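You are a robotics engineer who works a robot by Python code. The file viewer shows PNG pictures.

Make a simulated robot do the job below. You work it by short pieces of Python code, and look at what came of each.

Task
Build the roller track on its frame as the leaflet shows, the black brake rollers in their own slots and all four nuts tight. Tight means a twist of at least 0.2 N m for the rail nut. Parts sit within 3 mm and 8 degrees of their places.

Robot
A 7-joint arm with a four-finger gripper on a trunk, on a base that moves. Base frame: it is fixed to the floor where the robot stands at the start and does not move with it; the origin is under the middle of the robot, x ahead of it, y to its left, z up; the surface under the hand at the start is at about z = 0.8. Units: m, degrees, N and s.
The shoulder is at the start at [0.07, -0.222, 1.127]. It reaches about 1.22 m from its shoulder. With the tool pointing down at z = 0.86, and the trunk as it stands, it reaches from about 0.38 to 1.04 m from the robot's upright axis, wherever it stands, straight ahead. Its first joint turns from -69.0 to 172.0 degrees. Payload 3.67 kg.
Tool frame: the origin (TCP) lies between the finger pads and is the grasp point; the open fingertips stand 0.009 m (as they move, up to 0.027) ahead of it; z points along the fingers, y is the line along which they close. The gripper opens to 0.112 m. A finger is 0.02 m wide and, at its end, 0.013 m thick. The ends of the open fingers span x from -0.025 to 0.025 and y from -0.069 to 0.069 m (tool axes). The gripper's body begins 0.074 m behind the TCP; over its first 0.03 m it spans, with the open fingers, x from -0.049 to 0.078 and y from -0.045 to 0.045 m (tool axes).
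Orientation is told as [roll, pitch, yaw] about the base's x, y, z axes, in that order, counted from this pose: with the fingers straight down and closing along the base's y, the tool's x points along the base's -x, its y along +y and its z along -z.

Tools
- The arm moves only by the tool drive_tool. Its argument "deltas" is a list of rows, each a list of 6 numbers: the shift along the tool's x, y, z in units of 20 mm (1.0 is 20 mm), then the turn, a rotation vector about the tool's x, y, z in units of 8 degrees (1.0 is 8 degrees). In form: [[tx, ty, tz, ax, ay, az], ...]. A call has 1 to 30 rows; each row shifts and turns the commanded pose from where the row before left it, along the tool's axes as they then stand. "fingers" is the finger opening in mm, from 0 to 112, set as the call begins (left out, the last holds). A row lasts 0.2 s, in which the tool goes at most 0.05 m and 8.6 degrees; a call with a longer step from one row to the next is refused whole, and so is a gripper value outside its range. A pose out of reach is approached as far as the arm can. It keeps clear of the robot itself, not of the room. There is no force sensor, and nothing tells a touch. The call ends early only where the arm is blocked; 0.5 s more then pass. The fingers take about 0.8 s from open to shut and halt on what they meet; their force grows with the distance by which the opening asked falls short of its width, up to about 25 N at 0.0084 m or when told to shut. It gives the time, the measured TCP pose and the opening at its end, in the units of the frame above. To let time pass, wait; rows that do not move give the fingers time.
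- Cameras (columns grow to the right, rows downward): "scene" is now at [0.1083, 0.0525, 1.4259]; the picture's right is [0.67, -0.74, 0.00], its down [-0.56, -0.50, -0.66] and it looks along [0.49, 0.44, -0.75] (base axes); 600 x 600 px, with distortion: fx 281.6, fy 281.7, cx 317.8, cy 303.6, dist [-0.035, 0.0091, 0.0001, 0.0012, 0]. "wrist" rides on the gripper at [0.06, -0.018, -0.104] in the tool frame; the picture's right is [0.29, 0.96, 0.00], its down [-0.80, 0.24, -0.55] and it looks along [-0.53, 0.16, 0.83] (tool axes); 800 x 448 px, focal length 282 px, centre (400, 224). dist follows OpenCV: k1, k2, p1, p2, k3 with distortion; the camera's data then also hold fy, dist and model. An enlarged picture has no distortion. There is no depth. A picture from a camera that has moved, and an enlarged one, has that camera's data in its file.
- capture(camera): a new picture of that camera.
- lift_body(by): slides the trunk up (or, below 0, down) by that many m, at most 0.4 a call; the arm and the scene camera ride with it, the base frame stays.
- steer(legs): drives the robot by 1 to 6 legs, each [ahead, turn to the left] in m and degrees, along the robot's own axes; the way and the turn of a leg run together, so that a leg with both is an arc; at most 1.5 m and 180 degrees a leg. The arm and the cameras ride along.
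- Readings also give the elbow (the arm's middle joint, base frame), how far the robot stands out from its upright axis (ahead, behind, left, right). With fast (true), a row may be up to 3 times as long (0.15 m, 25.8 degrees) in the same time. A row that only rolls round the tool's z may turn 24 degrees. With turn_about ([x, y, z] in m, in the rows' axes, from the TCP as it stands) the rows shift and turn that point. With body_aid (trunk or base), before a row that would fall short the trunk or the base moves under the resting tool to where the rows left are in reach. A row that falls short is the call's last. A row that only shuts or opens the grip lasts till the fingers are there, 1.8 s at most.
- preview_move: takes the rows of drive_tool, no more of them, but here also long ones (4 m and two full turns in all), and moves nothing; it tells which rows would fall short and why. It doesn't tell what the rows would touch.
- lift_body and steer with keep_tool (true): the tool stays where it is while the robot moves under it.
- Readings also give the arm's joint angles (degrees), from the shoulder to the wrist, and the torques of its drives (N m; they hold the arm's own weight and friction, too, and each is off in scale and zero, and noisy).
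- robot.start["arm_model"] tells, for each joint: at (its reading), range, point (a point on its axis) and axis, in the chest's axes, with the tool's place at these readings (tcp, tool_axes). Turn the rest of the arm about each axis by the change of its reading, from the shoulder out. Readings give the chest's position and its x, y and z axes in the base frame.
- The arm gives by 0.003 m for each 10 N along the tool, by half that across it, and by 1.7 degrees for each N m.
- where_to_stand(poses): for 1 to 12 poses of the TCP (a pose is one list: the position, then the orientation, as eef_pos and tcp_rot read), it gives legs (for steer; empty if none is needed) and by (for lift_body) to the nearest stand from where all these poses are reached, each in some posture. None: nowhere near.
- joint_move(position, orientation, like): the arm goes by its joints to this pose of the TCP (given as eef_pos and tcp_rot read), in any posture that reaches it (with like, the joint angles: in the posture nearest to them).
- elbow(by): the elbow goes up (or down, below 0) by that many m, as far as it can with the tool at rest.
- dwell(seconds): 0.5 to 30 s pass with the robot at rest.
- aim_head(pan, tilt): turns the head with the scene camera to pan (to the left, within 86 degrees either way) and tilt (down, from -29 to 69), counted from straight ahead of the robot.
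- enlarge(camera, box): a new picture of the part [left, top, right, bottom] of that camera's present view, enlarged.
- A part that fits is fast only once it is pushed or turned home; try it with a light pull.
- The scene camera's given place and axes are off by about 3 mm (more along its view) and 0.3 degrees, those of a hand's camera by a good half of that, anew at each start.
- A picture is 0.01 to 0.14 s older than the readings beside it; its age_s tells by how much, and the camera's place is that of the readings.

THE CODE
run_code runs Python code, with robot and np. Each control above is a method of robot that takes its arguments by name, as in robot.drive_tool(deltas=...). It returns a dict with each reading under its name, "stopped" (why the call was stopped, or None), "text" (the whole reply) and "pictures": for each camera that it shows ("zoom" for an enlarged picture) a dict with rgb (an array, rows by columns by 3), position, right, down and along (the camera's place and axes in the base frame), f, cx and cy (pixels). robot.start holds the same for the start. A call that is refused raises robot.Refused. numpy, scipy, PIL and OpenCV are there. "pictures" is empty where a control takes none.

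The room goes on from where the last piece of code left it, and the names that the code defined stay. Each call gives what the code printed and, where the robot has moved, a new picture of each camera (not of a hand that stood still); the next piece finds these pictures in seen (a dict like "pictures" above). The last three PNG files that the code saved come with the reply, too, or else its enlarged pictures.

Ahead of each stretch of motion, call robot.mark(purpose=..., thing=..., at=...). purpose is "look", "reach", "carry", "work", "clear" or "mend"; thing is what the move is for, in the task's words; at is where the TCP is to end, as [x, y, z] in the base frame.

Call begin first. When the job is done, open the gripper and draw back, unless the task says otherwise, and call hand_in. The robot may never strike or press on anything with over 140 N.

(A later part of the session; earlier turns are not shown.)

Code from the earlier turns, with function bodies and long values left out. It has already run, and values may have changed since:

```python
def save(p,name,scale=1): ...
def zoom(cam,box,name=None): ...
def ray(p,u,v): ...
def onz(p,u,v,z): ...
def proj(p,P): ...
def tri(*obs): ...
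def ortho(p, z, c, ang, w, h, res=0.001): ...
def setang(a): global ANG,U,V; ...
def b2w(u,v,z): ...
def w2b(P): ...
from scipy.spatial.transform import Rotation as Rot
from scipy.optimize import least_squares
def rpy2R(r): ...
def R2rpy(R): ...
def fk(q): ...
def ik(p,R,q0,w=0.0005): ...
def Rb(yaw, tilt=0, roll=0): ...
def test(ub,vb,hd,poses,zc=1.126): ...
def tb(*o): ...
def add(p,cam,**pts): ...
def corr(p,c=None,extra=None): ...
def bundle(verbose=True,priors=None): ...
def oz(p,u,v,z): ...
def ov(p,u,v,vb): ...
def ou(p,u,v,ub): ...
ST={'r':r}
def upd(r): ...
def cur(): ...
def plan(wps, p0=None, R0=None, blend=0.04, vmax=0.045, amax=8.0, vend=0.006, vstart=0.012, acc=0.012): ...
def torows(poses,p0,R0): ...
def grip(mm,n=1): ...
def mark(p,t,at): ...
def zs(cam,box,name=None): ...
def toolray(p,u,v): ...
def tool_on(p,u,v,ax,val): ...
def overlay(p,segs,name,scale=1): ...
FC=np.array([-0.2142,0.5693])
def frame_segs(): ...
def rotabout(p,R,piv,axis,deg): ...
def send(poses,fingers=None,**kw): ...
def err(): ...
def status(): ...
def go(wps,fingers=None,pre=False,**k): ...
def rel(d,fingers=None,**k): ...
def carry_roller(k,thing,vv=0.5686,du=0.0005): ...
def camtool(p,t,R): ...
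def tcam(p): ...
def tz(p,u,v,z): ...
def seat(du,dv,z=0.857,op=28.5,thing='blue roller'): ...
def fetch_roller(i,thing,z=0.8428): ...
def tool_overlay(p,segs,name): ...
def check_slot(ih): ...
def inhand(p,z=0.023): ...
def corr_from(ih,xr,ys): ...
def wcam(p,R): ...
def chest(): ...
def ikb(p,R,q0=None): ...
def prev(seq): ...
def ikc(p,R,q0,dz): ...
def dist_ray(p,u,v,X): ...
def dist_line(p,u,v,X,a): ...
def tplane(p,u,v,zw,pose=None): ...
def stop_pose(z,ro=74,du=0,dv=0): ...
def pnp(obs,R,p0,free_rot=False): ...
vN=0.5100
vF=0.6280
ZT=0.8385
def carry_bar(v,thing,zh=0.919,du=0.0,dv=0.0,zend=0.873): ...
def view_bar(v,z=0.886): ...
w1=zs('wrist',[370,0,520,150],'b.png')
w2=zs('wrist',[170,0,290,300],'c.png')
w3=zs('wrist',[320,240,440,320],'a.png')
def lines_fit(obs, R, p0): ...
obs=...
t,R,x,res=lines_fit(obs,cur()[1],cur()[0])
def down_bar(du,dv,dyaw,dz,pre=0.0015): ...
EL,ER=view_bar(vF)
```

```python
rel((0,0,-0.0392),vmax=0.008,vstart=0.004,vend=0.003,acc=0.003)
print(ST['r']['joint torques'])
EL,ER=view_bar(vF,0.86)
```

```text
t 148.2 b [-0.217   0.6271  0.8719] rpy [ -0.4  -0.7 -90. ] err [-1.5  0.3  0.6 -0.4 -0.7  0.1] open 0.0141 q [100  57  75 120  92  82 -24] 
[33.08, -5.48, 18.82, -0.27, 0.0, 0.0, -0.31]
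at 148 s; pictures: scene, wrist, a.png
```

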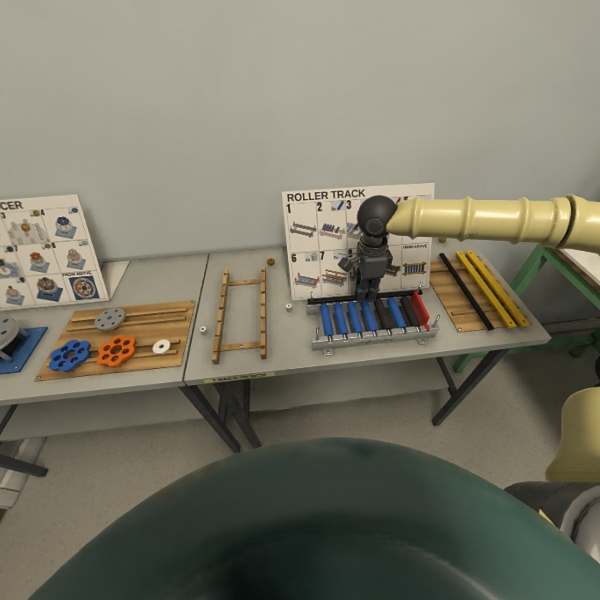

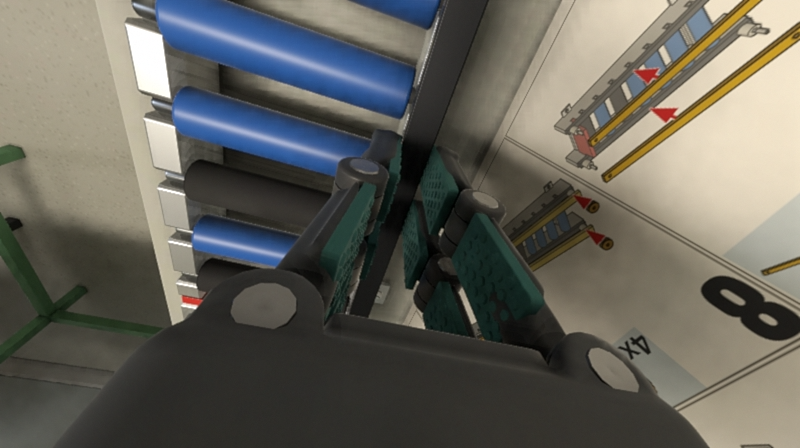

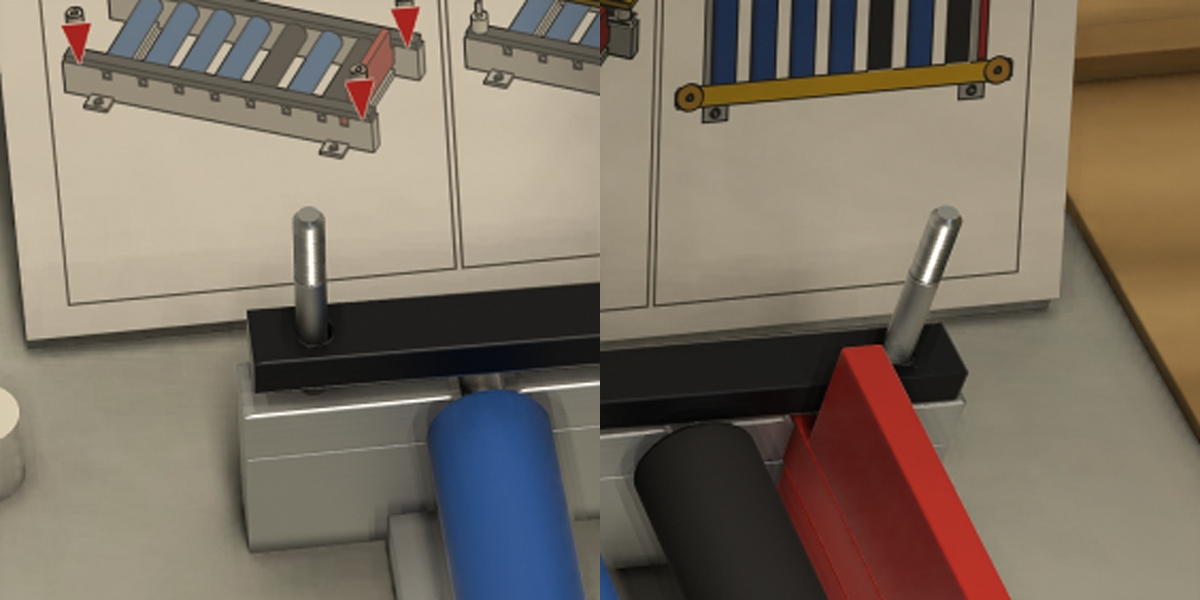

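```python
mark('clear','black strip',ST['chain'][0])
grip(27)
def reach_bar(u,thing,op=None):
    p0,R0=ST['chain']; b0=w2b(p0)
    T=b2w(u,0.6585,0.885)
    mark('reach',thing,b2w(u,0.6585,0.842))
    go([(b2w(b0[0],b0[1],0.955),R0),(b2w(u-0.05,0.60,0.955),Rb(-165)),(b2w(u,0.6585,0.92),Rb(-180)),(T,Rb(-180))],blend=[0.03,0.05,0.02],fingers=op)
reach_bar(0.1018,'black strip')
a=zs('wrist',[280,0,620,330],'b.png'); EL,ER=view_bar(vF,0.86)
```

```text
t 149.9 b [-0.2148  0.6266  0.8726] rpy [ -0.2   0.1 -90. ] err [ 0.7 -0.2  1.3 -0.2  0.1  0.2] open 0.0267 q [100  57  75 120  92  82 -25] 
t 153.8 b [0.1009 0.6616 0.8856] rpy [   0.2   -0.1 -179.8] err [-0.9  3.1  0.6 -0.1 -0.2  0.2] open 0.0267 q [106  79  70 105  92  85  28]
at 154 s; pictures: scene, wrist, b.png, a.png
```

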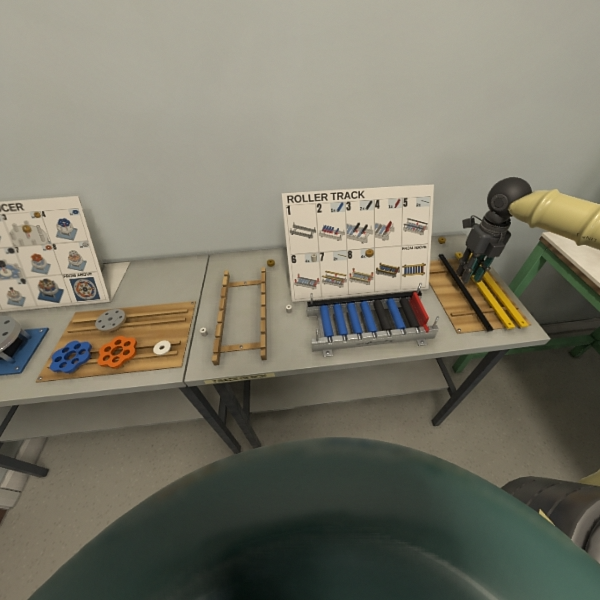

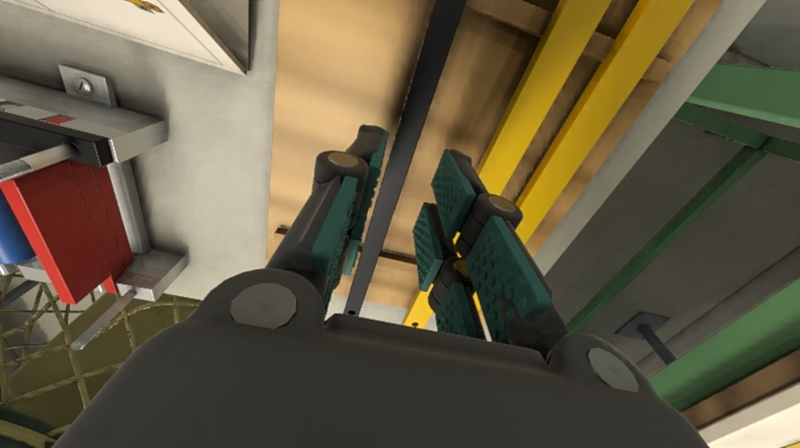

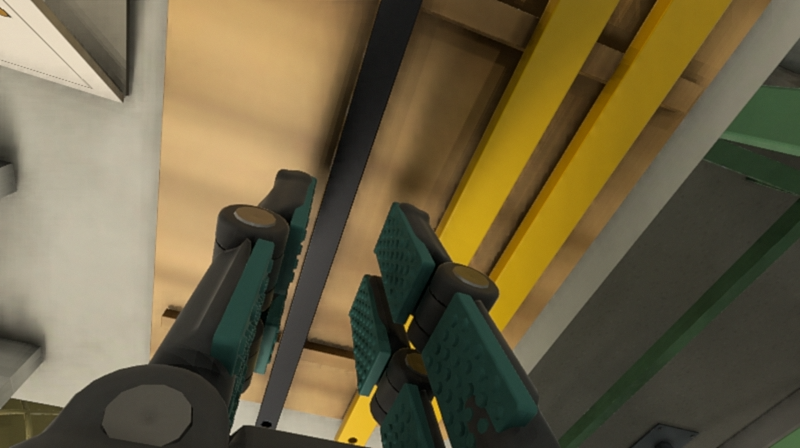

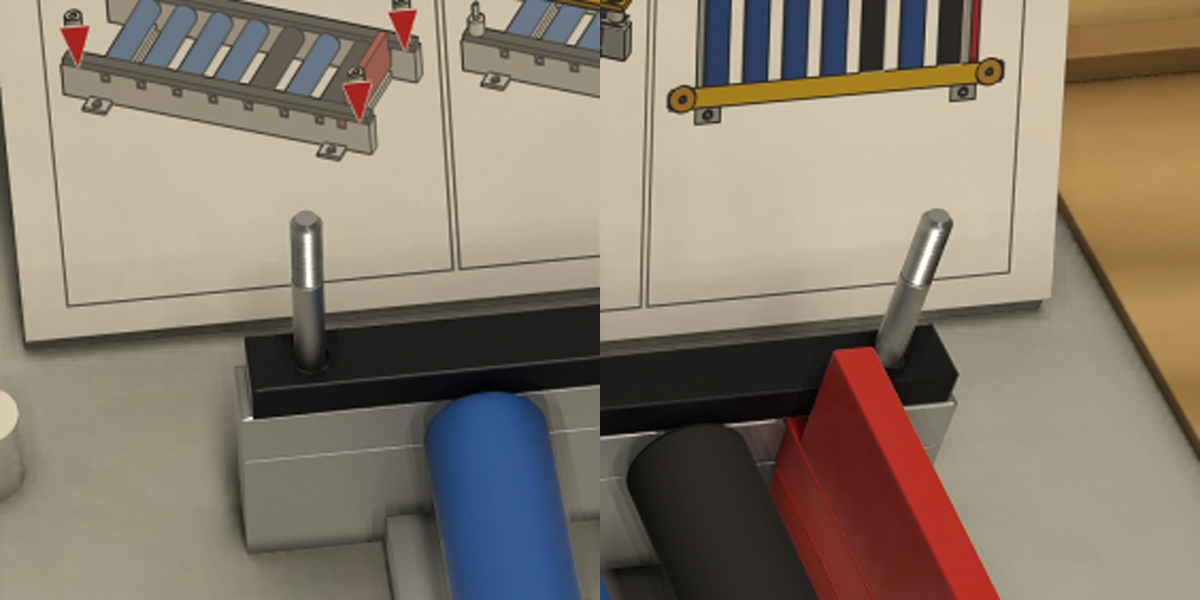

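```python
for zt in (0.064,0.065,0.066): print(zt,tz(a,267,424,zt),tz(a,353,440,zt),tz(a,382,0,zt),tz(a,422,0,zt))
rel((0.0002,-0.0008,-0.0445))
grip(4)
assert 0.012<ST['r']['opening']<0.016
carry_bar(vN,'black strip',du=-0.001,dv=-0.001)
EL,ER=view_bar(vN); w1=zs('wrist',[370,0,650,200],'b.png'); w3=zs('wrist',[320,240,440,320],'c.png')
```

```text
0.064 [-0.1506 -0.0005  0.064 ] [-0.1497  0.0596  0.064 ] [ 0.0794 -0.0068  0.064 ] [0.0834 0.0065 0.064 ]
0.065 [-0.1518 -0.0004  0.065 ] [-0.1509  0.06    0.065 ] [ 0.0795 -0.0067  0.065 ] [0.0835 0.0067 0.065 ]
0.066 [-0.1531 -0.0003  0.066 ] [-0.1522  0.0605  0.066 ] [ 0.0796 -0.0066  0.066 ] [0.0837 0.0068 0.066 ]
t 155.6 b [0.1007 0.6599 0.8433] rpy [   0.2    0.  -179.8] err [-1.3  2.2  2.8  0.  -0.2  0.1] open 0.0267 q [104  78  68 105  90  81  28] 
t 156.2 b [0.1003 0.6604 0.8436] rpy [   0.1    0.  -179.8] err [-1.7  2.7  3.1  0.  -0.1  0.1] open 0.0141 q [104  78  68 105  90  81  28] 
t 161.1 b [-0.2159  0.5108  0.9212] rpy [ -0.3  -0.2 -89.7] err [-0.7  1.8  2.2 -0.3 -0.2  0.3] open 0.0141 q [104  63  76 136  94  85 -16]
at 161 s; pictures: scene, wrist, a.png, b.png, c.png
```

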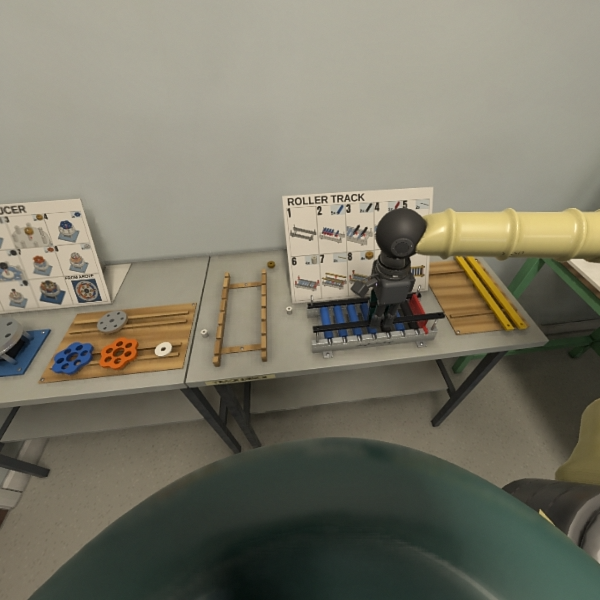

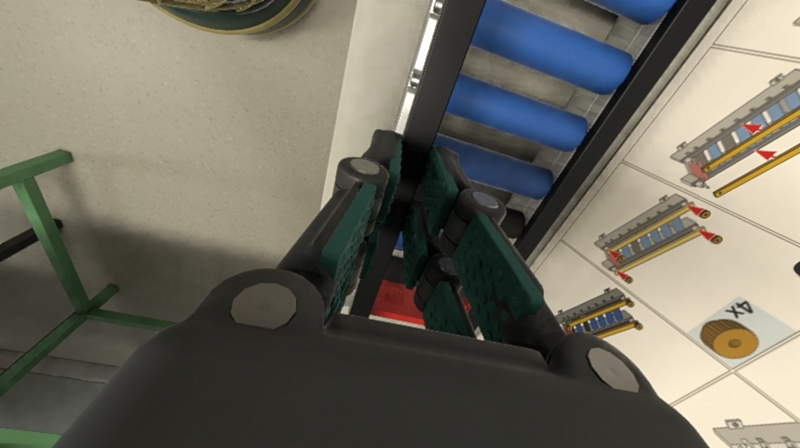

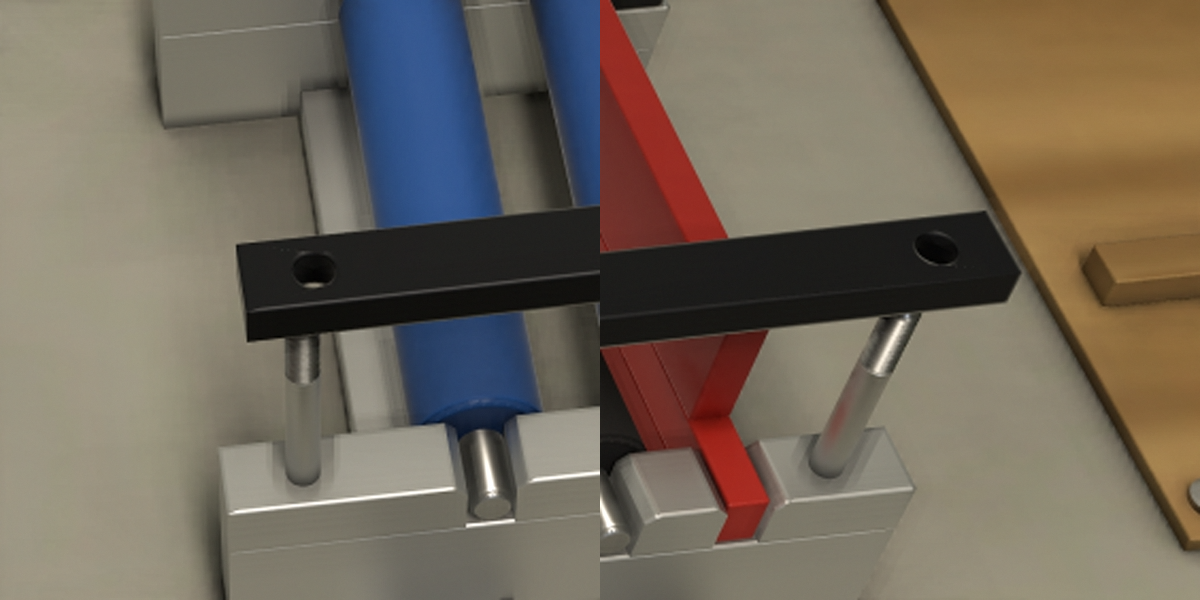

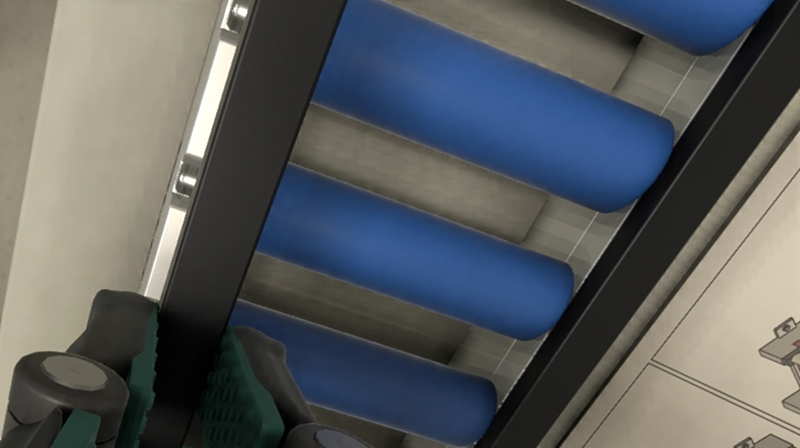

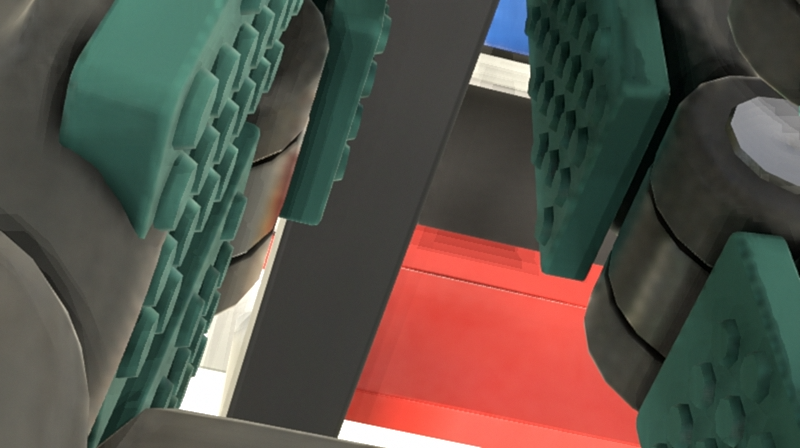

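```python
for z in (0.898,0.899,0.900): print(z,oz(EL,314,270,z),oz(ER,336,248,z))
print('studs',oz(EL,303,475,ZT),ov(EL,302,380,vN),oz(ER,226,465,ZT),ov(ER,277,370,vN))
obs=[(w1,*q,vN-0.007,ZT) for q in [(224,33),(186,155),(170,208),(144,295)]]+[(w1,*q,vF-0.007,0.8278) for q in [(697,58),(601,212),(513,342),(500,365)]]
t,R,x,res=lines_fit(obs,cur()[1],cur()[0]); print(w2b(t),x,res.round(1))
print([w2b(t+R@[x_,0.0004,0.0205]) for x_ in (0.15,-0.15)])
print(tz(w1,347,0,0.0205),tz(w1,228,320,0.0205),tz(w3,499,0,0.0205),tz(w3,338,438,0.0205))
```

```text
0.898 [-0.3621  0.5093  0.898 ] [-0.061   0.5123  0.898 ]
0.899 [-0.3622  0.5086  0.899 ] [-0.0616  0.5116  0.899 ]
0.9 [-0.3623  0.5079  0.9   ] [-0.0623  0.5108  0.9   ]
studs [-0.364   0.51    0.8385] [-0.3641  0.51    0.8668] [-0.0621  0.5112  0.8385] [-0.0625  0.51    0.8678]
[-0.2159  0.5104  0.9209] [-0.3798 -0.2916  0.2671] [ 0.2 -0.1 -0.1 -0.  -0.4  0.6 -0.4  0.2 -0. ]
[array([-0.3658,  0.5091,  0.8999]), array([-0.0658,  0.5123,  0.9009])]
[0.0795 0.0067 0.0205] [0.027  0.0066 0.0205] [-0.0294  0.0069  0.0205] [-0.0988  0.007   0.0205]
at 161 s; pictures: none, as the robot has not moved
```

```python
down_bar(-0.0016,0.0,-0.5,-0.0035,pre=0.002)
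EL,ER=view_bar(vN)
```

```text
t 162.1 b [-0.217   0.511   0.9177] rpy [ -0.3  -0.1 -90.1] err [-0.2  2.   2.2 -0.3 -0.1  0.3] open 0.0141 q [104  63  76 136  94  85 -15] 
[27.95, -9.18, 16.6, 1.04, -0.01, -0.05, -0.01]
at 162 s; pictures: scene, wrist, a.png
```

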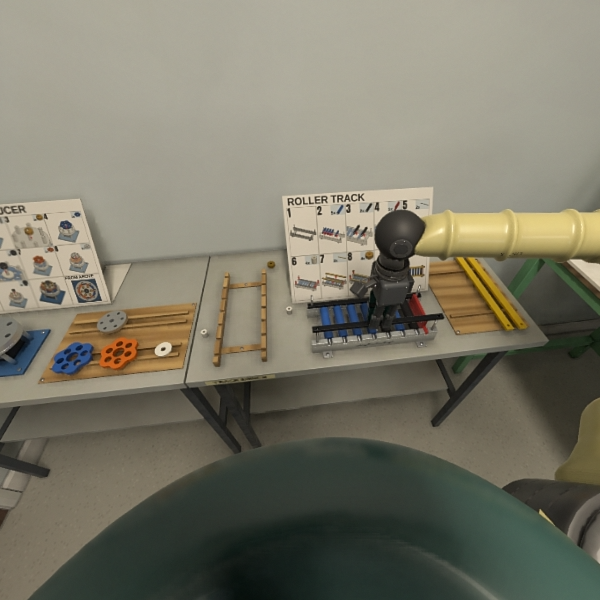

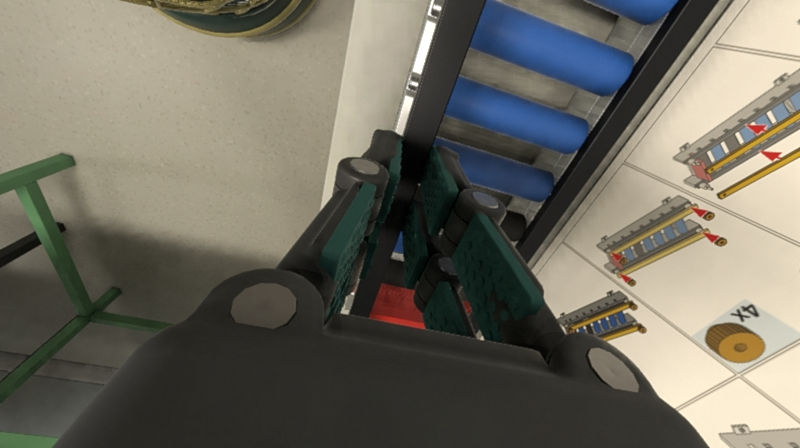

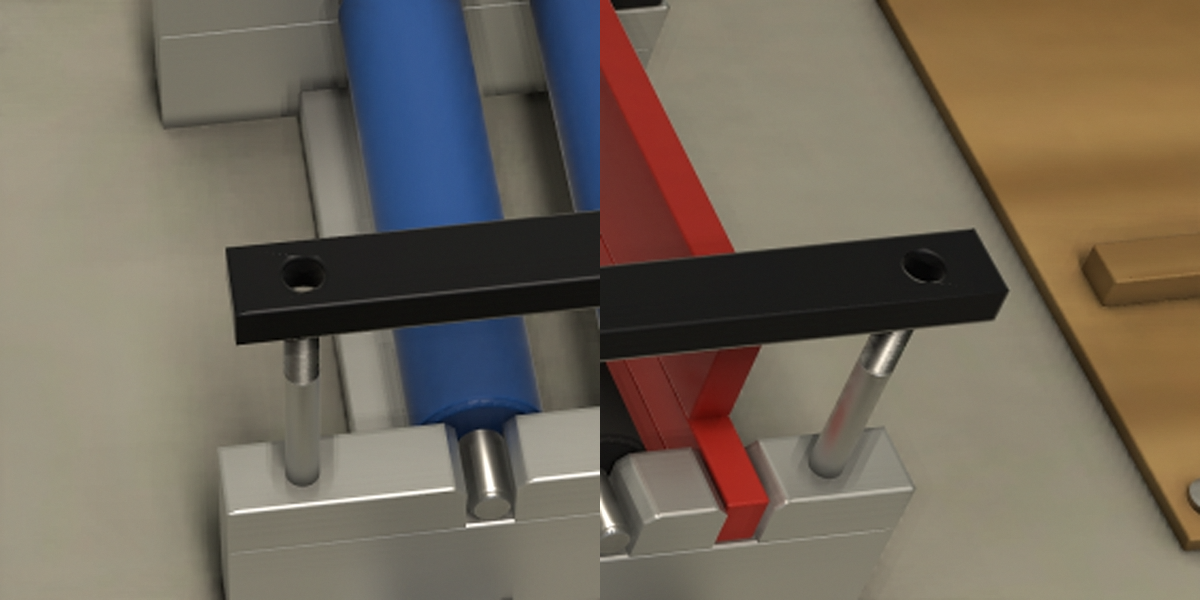

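```python
for z in (0.895,0.896,0.897): print(z,oz(EL,304,273,z),oz(ER,324,266,z))
down_bar(-0.0002,-0.0002,0,-0.007)
EL,ER=view_bar(vN)
```

```text
0.895 [-0.3634  0.5112  0.895 ] [-0.0626  0.511   0.895 ]
0.896 [-0.3635  0.5104  0.896 ] [-0.0632  0.5103  0.896 ]
0.897 [-0.3636  0.5097  0.897 ] [-0.0639  0.5095  0.897 ]
t 163.2 b [-0.2174  0.5096  0.9094] rpy [ -0.3  -0.1 -90.1] err [-0.4  0.8  0.9 -0.3 -0.1  0.3] open 0.0141 q [103  63  75 136  93  84 -15] 
[28.11, -9.22, 15.99, 1.01, -0.01, -0.11, -0.01]
at 163 s; pictures: scene, wrist, a.png
```

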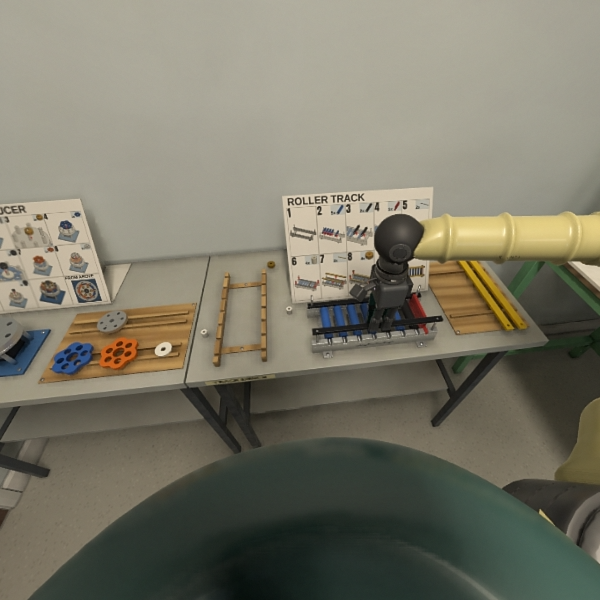

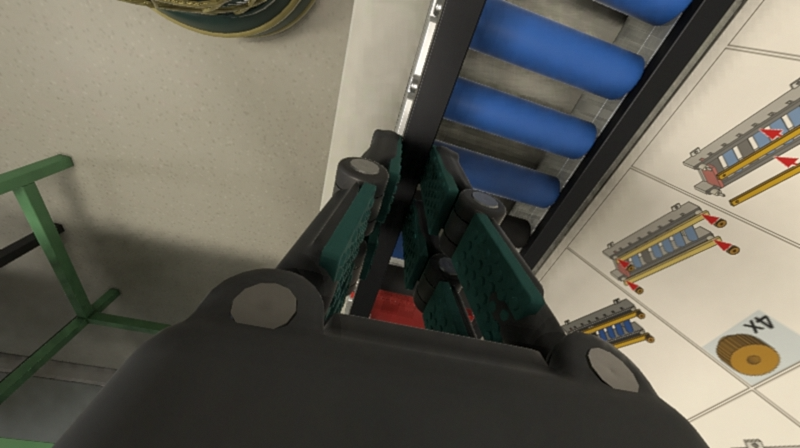

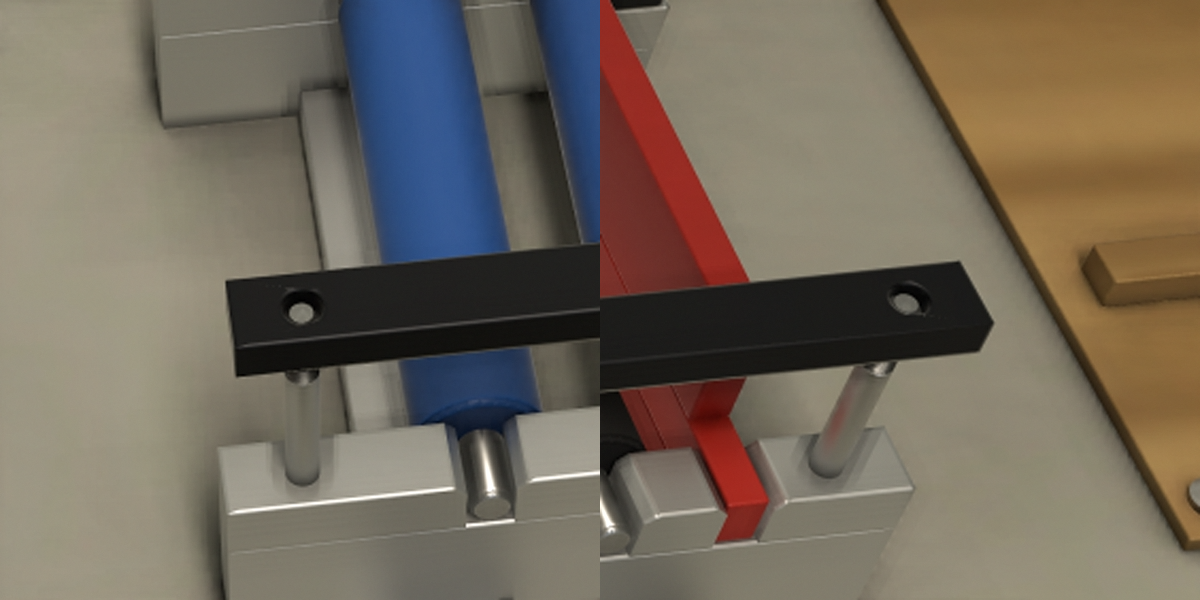

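```python
rel((0,0,-0.038),vmax=0.008,vstart=0.004,vend=0.003,acc=0.003)
print(ST['r']['joint torques'])
mark('clear','black strip',ST['chain'][0])
grip(29)
p0,R0=ST['chain']
T=b2w(-0.4285,0.648,0.862)
mark('reach','spacer',b2w(-0.4285,0.648,0.83))
go([(p0+[0,0,0.075],Rb(-90)),(b2w(-0.4285,0.645,0.945),Rb(-90)),(T,Rb(-90))],blend=0.03)
a=zs('wrist',[340,110,480,250],'a.png'); b=zs('scene',[265,275,335,345],'b.png'); c=zs('scene',[300,270,445,370],'c.png')
```

```text
t 165.0 b [-0.2177  0.5112  0.8728] rpy [ -0.3   0.6 -90. ] err [-0.7  2.4  2.3 -0.3  0.6  0.5] open 0.0141 q [101  63  74 136  89  81 -15] 
[27.78, -9.08, 16.21, 0.92, -0.2, -0.17, -0.14]
t 165.9 b [-0.2183  0.511   0.8715] rpy [ -0.5   0.1 -90.1] err [-1.3  2.2  1.  -0.5  0.1  0.4] open 0.0291 q [101  63  73 136  89  82 -15] 
t 168.9 b [-0.4285  0.6481  0.8623] rpy [ -0.1  -0.1 -89.7] err [-0.   0.1  0.3 -0.1 -0.1  0.2] open 0.0291 q [ 98  33  76 111  93  78 -10]
at 169 s; pictures: scene, wrist, a.png, b.png, c.png
```

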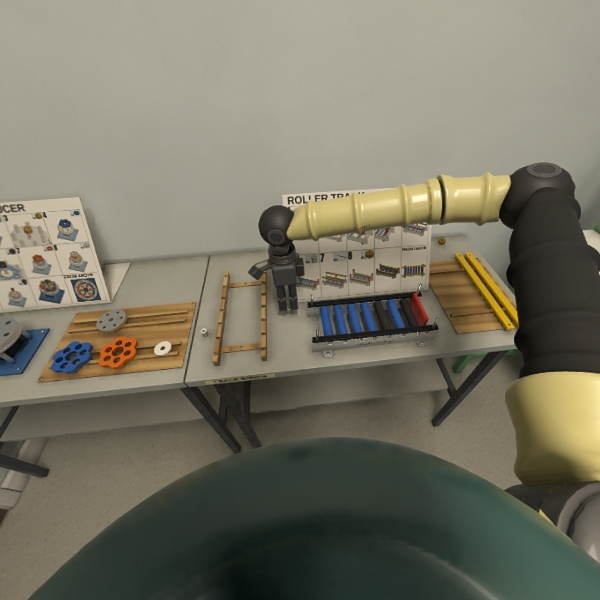

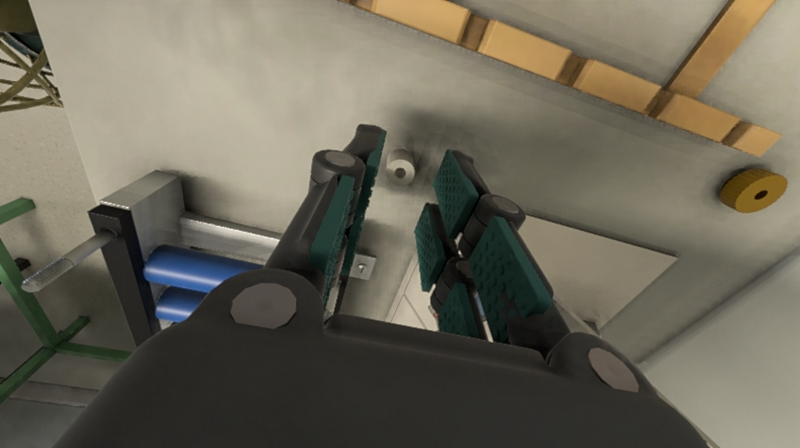

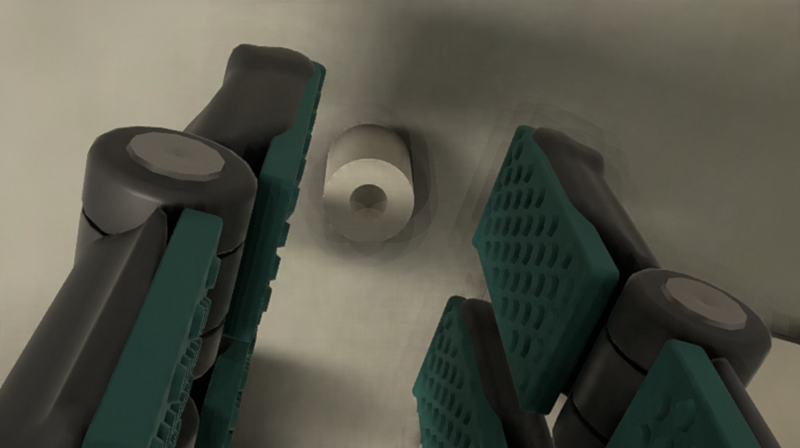

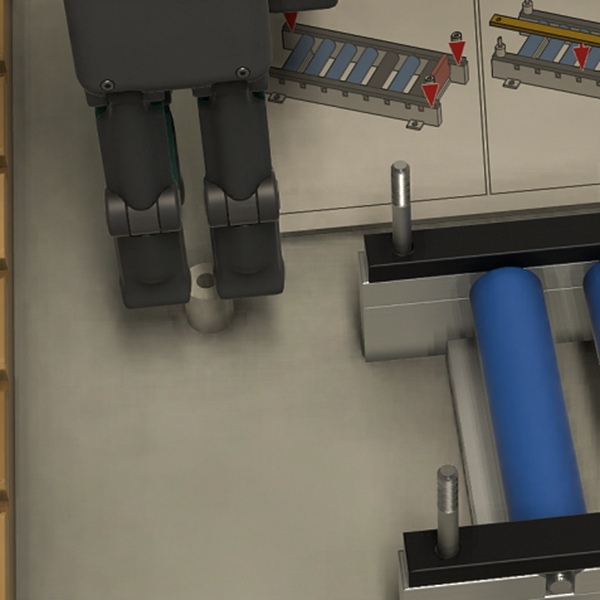

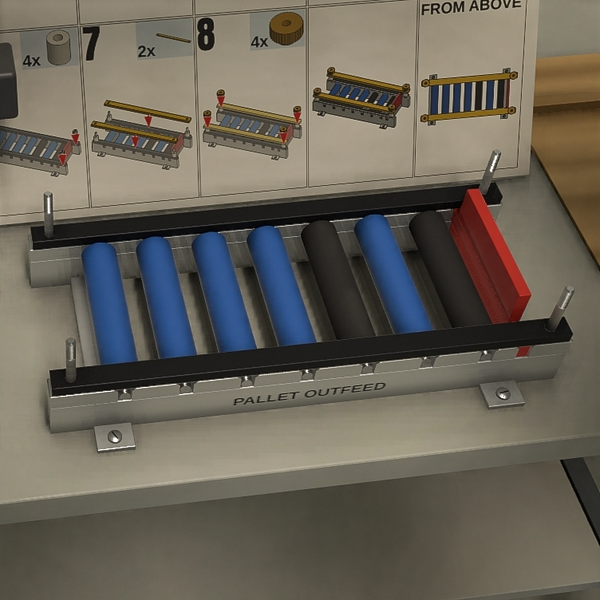

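```python
zt=0.8622-0.818
c0=tz(a,368.5,200,zt); print(c0,'dia',np.linalg.norm(tz(a,323,200,zt)-tz(a,414,200,zt)),'hole',np.linalg.norm(tz(a,350,200,zt)-tz(a,387,200,zt)))
W_sp=zs('wrist',[640,120,800,260])
p0,R0=ST['chain']
go([(p0+R0@[c0[0],c0[1],0]+[0,0,-0.0325],R0)])
grip(7)
a=zs('wrist',[340,110,480,250],'a.png'); b=zs('scene',[265,285,315,335],'b.png')
```

```text
[-0.0005 -0.0005  0.0442] dia 0.016054668856626063 hole 0.006527722462003774
t 170.9 b [-0.4306  0.6462  0.8294] rpy [ -0.1  -0.1 -89.8] err [-2.6 -1.3 -0.1 -0.1 -0.1  0.1] open 0.0291 q [ 96  32  74 111  90  77 -10] 
t 171.8 b [-0.4291  0.6469  0.8292] rpy [ -0.1  -0.1 -89.7] err [-1.2 -0.7 -0.3 -0.1 -0.1  0.2] open 0.012 q [ 96  32  74 111  90  77 -10]
at 172 s; pictures: scene, wrist, a.png, b.png
```

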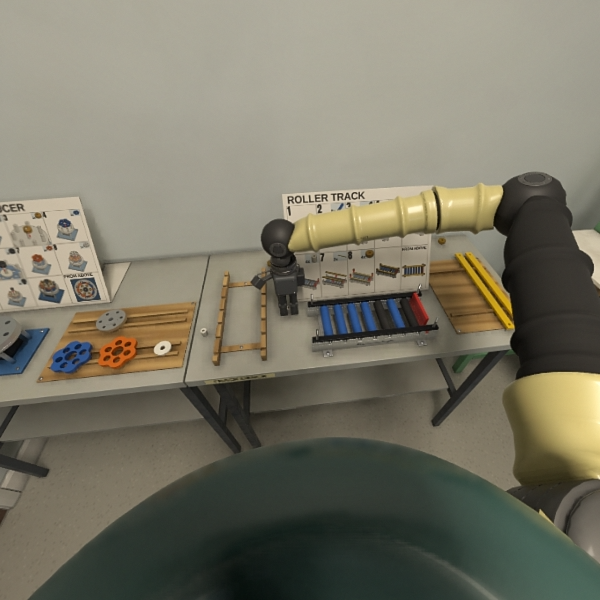

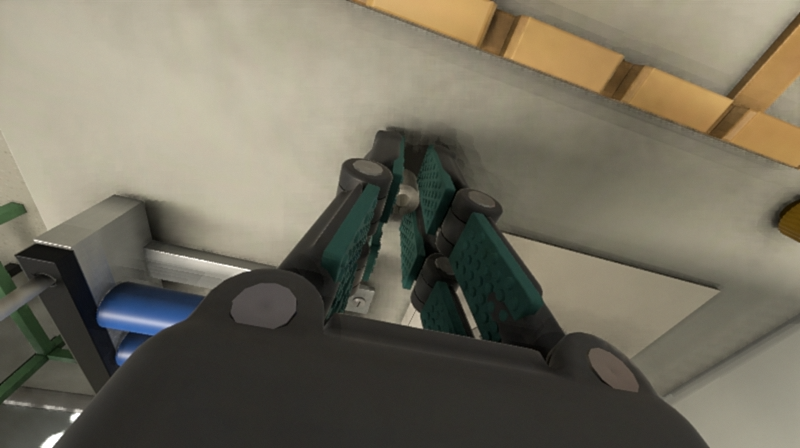

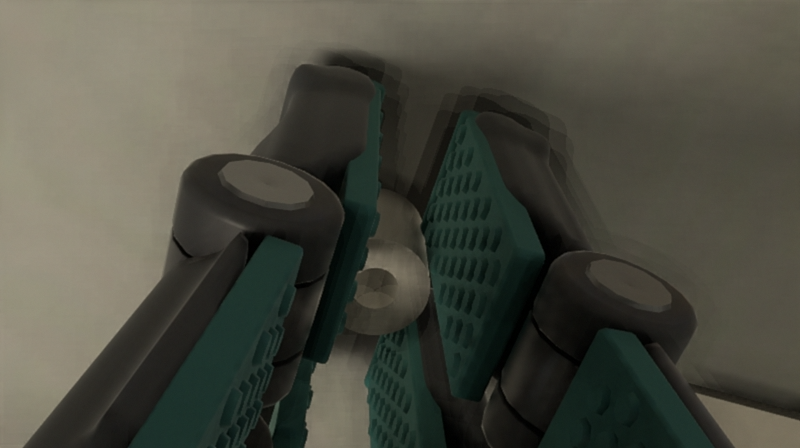

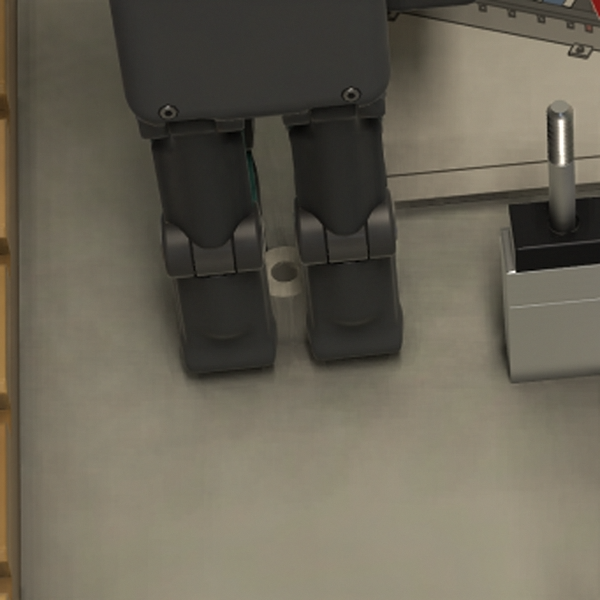

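```python
print(tz(a,376,289,0.0115))
uL=FC[0]-0.15
p0,R0=ST['chain']
T=b2w(uL,vF-0.0003,0.9215)
mark('carry','spacer',b2w(uL,vF,0.877))
go([(p0+b2w(0,-0.005,0.105),R0),(T+[0,0,0.018],R0),(T,R0)],blend=[0.025,0.01])
a=zs('wrist',[350,100,470,220],'a.png'); b=zs('scene',[290,265,335,310],'b.png')
```

```text
[-0.0002  0.0006  0.0115]
t 173.9 b [-0.3651  0.6284  0.9209] rpy [ -0.1   0.  -89.8] err [-0.9  0.7 -0.6 -0.1 -0.   0.2] open 0.012 q [102  41  78 117  96  82 -13]
at 174 s; pictures: scene, wrist, a.png, b.png
```

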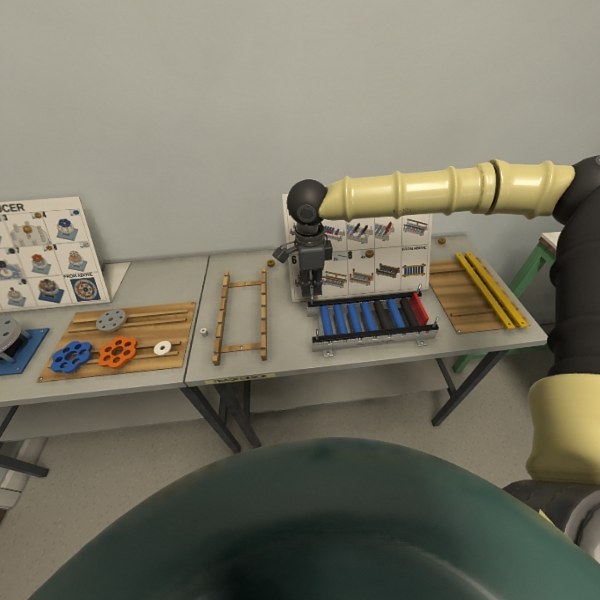

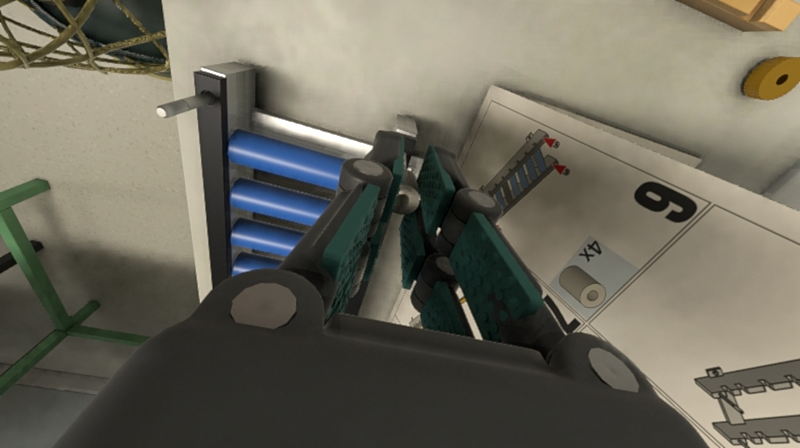

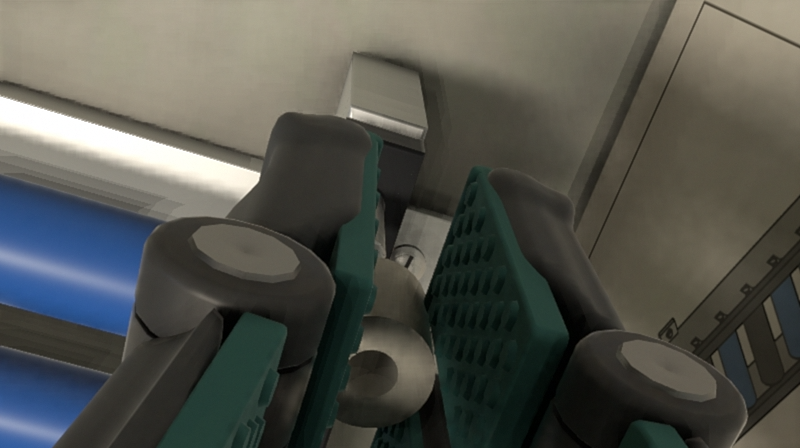

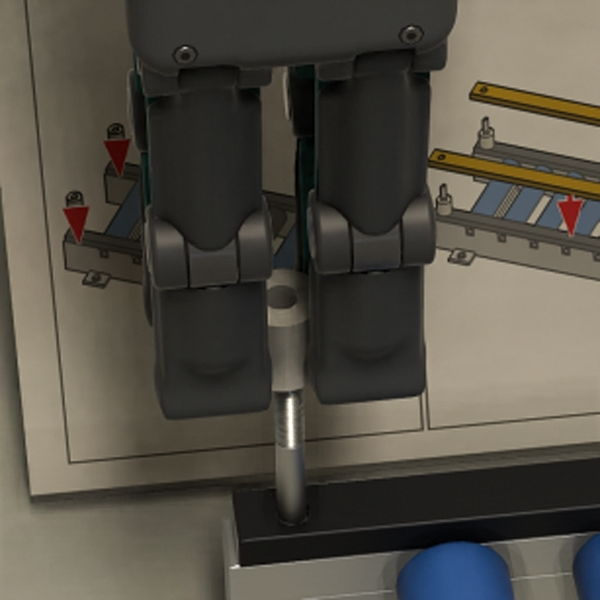

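```python
n=zs('wrist',[140,50,280,130],'a.png')
print('scene',oz(b,282,298,0.9095),ov(b,282,298,vF),ov(b,290,448,vF),oz(b,293,514,0.8465))
```

```text
scene [-0.365   0.6283  0.9095] [-0.365   0.628   0.9098] [-0.3642  0.628   0.867 ] [-0.3639  0.6284  0.8465]
at 174 s; pictures: a.png
```

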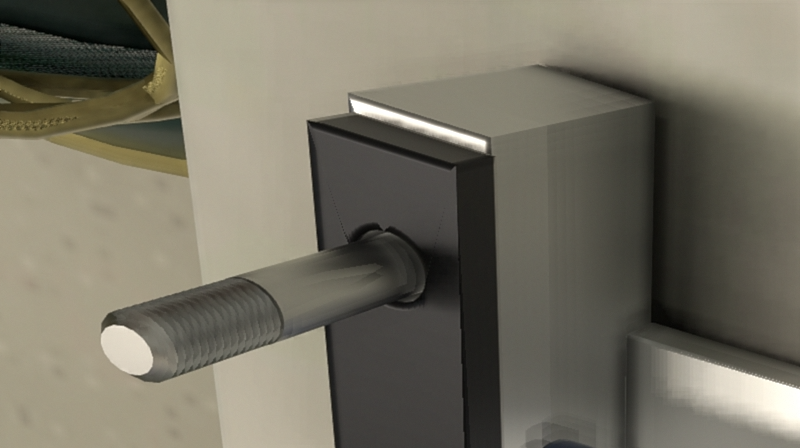

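```python
uE=uL-0.015
obs=[(a,354,52,(uE,vF-.007,0.8)),(a,419,71,(uE,vF+.007,0.8)),(a,350,110,(uE,vF-.007,ZT)),(a,427,134,(uE,vF+.007,ZT)),(n,126,350,(uL,vN,0.886)),(n,536,65,(uE,vN-.007,0.8)),(n,652,101,(uE,vN+.007,0.8)),(n,348,96,(uE,vN-.007,ZT)),(n,492,141,(uE,vN+.007,ZT))]
p,R,res,x=pnp(obs,cur()[1],cur()[0]); print(w2b(p),x.round(2),res.round(1))
print('spacer bottom',w2b(p+R@[-0.0002,0.0005,0.0295]),'stud',uL,vF)
```

```text
[-0.3661  0.6284  0.9202] [-0.44  0.91 -0.69  0.03  0.02  0.04] [-2.   1.4 -1.9  3.5 -0.6 -6.4 -1.1 -6.3 -4.7 10.7  0.1  0.2  1.4  2.1  4.5 -5.   3.  -5.   1.   0.6  1.8]
spacer bottom [-0.366   0.6288  0.8907] stud -0.36419999999999997 0.628
at 174 s; pictures: none, as the robot has not moved
```

```python
print(ST['r']['joint torques'])
down_bar(0.0011,-0.0005,0,-0.011)
b=zs('scene',[290,265,335,310],'b.png'); a=zs('wrist',[350,100,470,220],'a.png')
```

```text
[39.18, -5.63, 19.0, -1.36, 0.06, 0.01, 0.09]
t 175.4 b [-0.3644  0.6276  0.9116] rpy [ -0.1   0.1 -89.7] err [-1.3  0.4  1.1 -0.1  0.1  0.3] open 0.012 q [102  41  77 117  96  82 -13] 
[39.5, -6.05, 17.96, -0.21, 0.01, 0.04, -0.15]
at 175 s; pictures: scene, wrist, b.png, a.png
```

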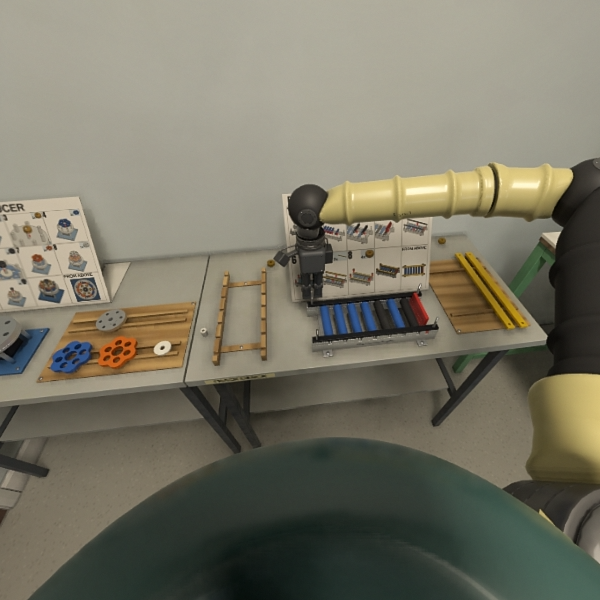

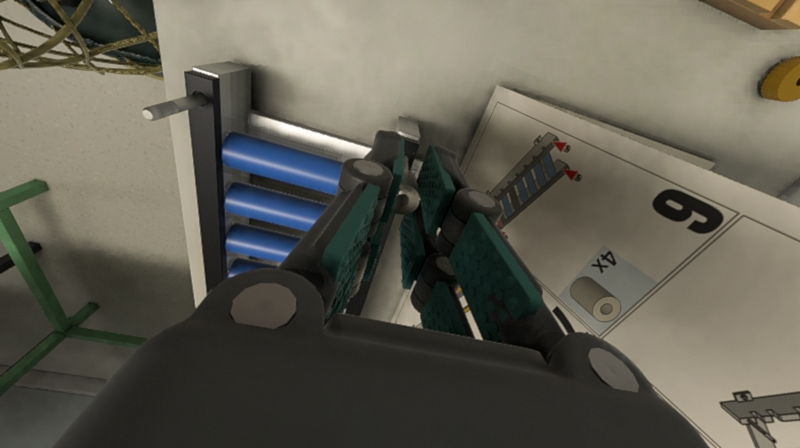

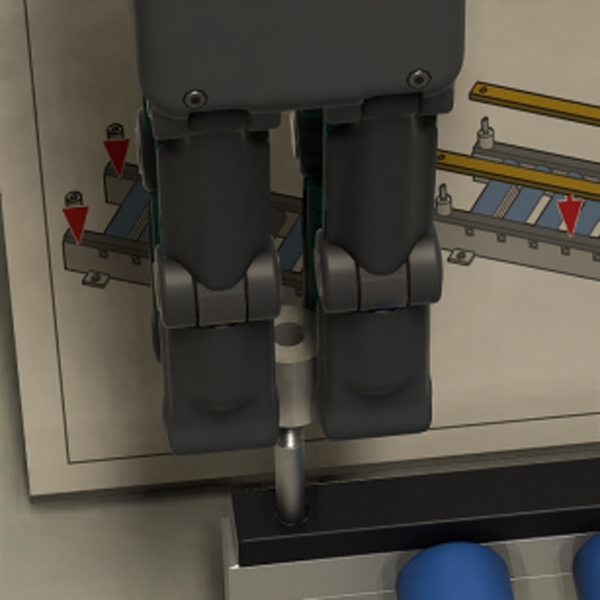

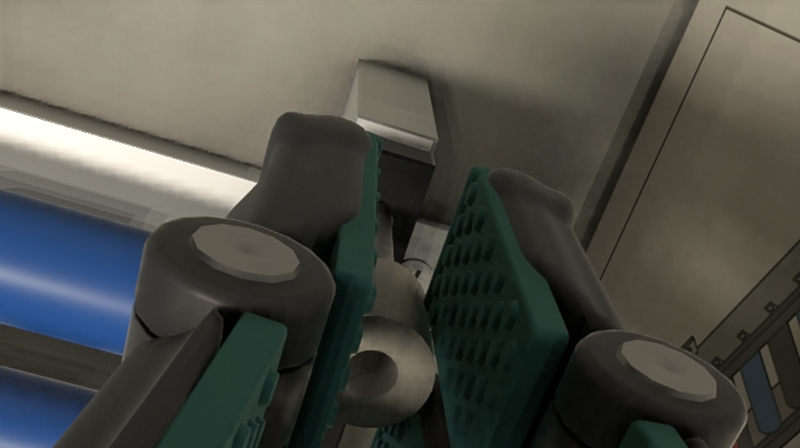

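```python
rel((0,0,-0.033),vmax=0.009,vstart=0.004,vend=0.003,acc=0.003)
print(ST['r']['joint torques'])
mark('clear','spacer',ST['chain'][0])
grip(28)
p0,R0=ST['chain']
T=b2w(-0.6619,0.5961,0.862)
mark('reach','spacer',b2w(-0.6619,0.5961,0.83))
go([(p0+[0,0,0.065],Rb(-90)),(b2w(-0.6619,0.5961,0.92),Rb(-90)),(T,Rb(-90))],blend=[0.02,0.03])
a=zs('wrist',[340,110,480,250],'a.png'); b=zs('scene',[285,280,345,340],'b.png')
```

```text
t 176.9 b [-0.3646  0.628   0.879 ] rpy [  0.    0.1 -89.8] err [-1.5  0.8  1.5 -0.   0.1  0.2] open 0.012 q [ 99  41  76 117  93  80 -12] 
[37.62, -5.97, 18.84, 0.49, 0.51, 0.02, -0.16]
t 177.5 b [-0.3642  0.6273  0.8782] rpy [ -0.1   0.1 -89.7] err [-1.1  0.1  0.7 -0.1  0.1  0.3] open 0.0282 q [ 99  41  76 117  93  80 -12] 
t 180.6 b [-0.6634  0.5952  0.8639] rpy [ -0.1   0.1 -89.7] err [-1.5 -0.9  1.9 -0.1  0.1  0.3] open 0.0282 q [ 97   8  78 100  96  78   3]
at 181 s; pictures: scene, wrist, a.png, b.png
```

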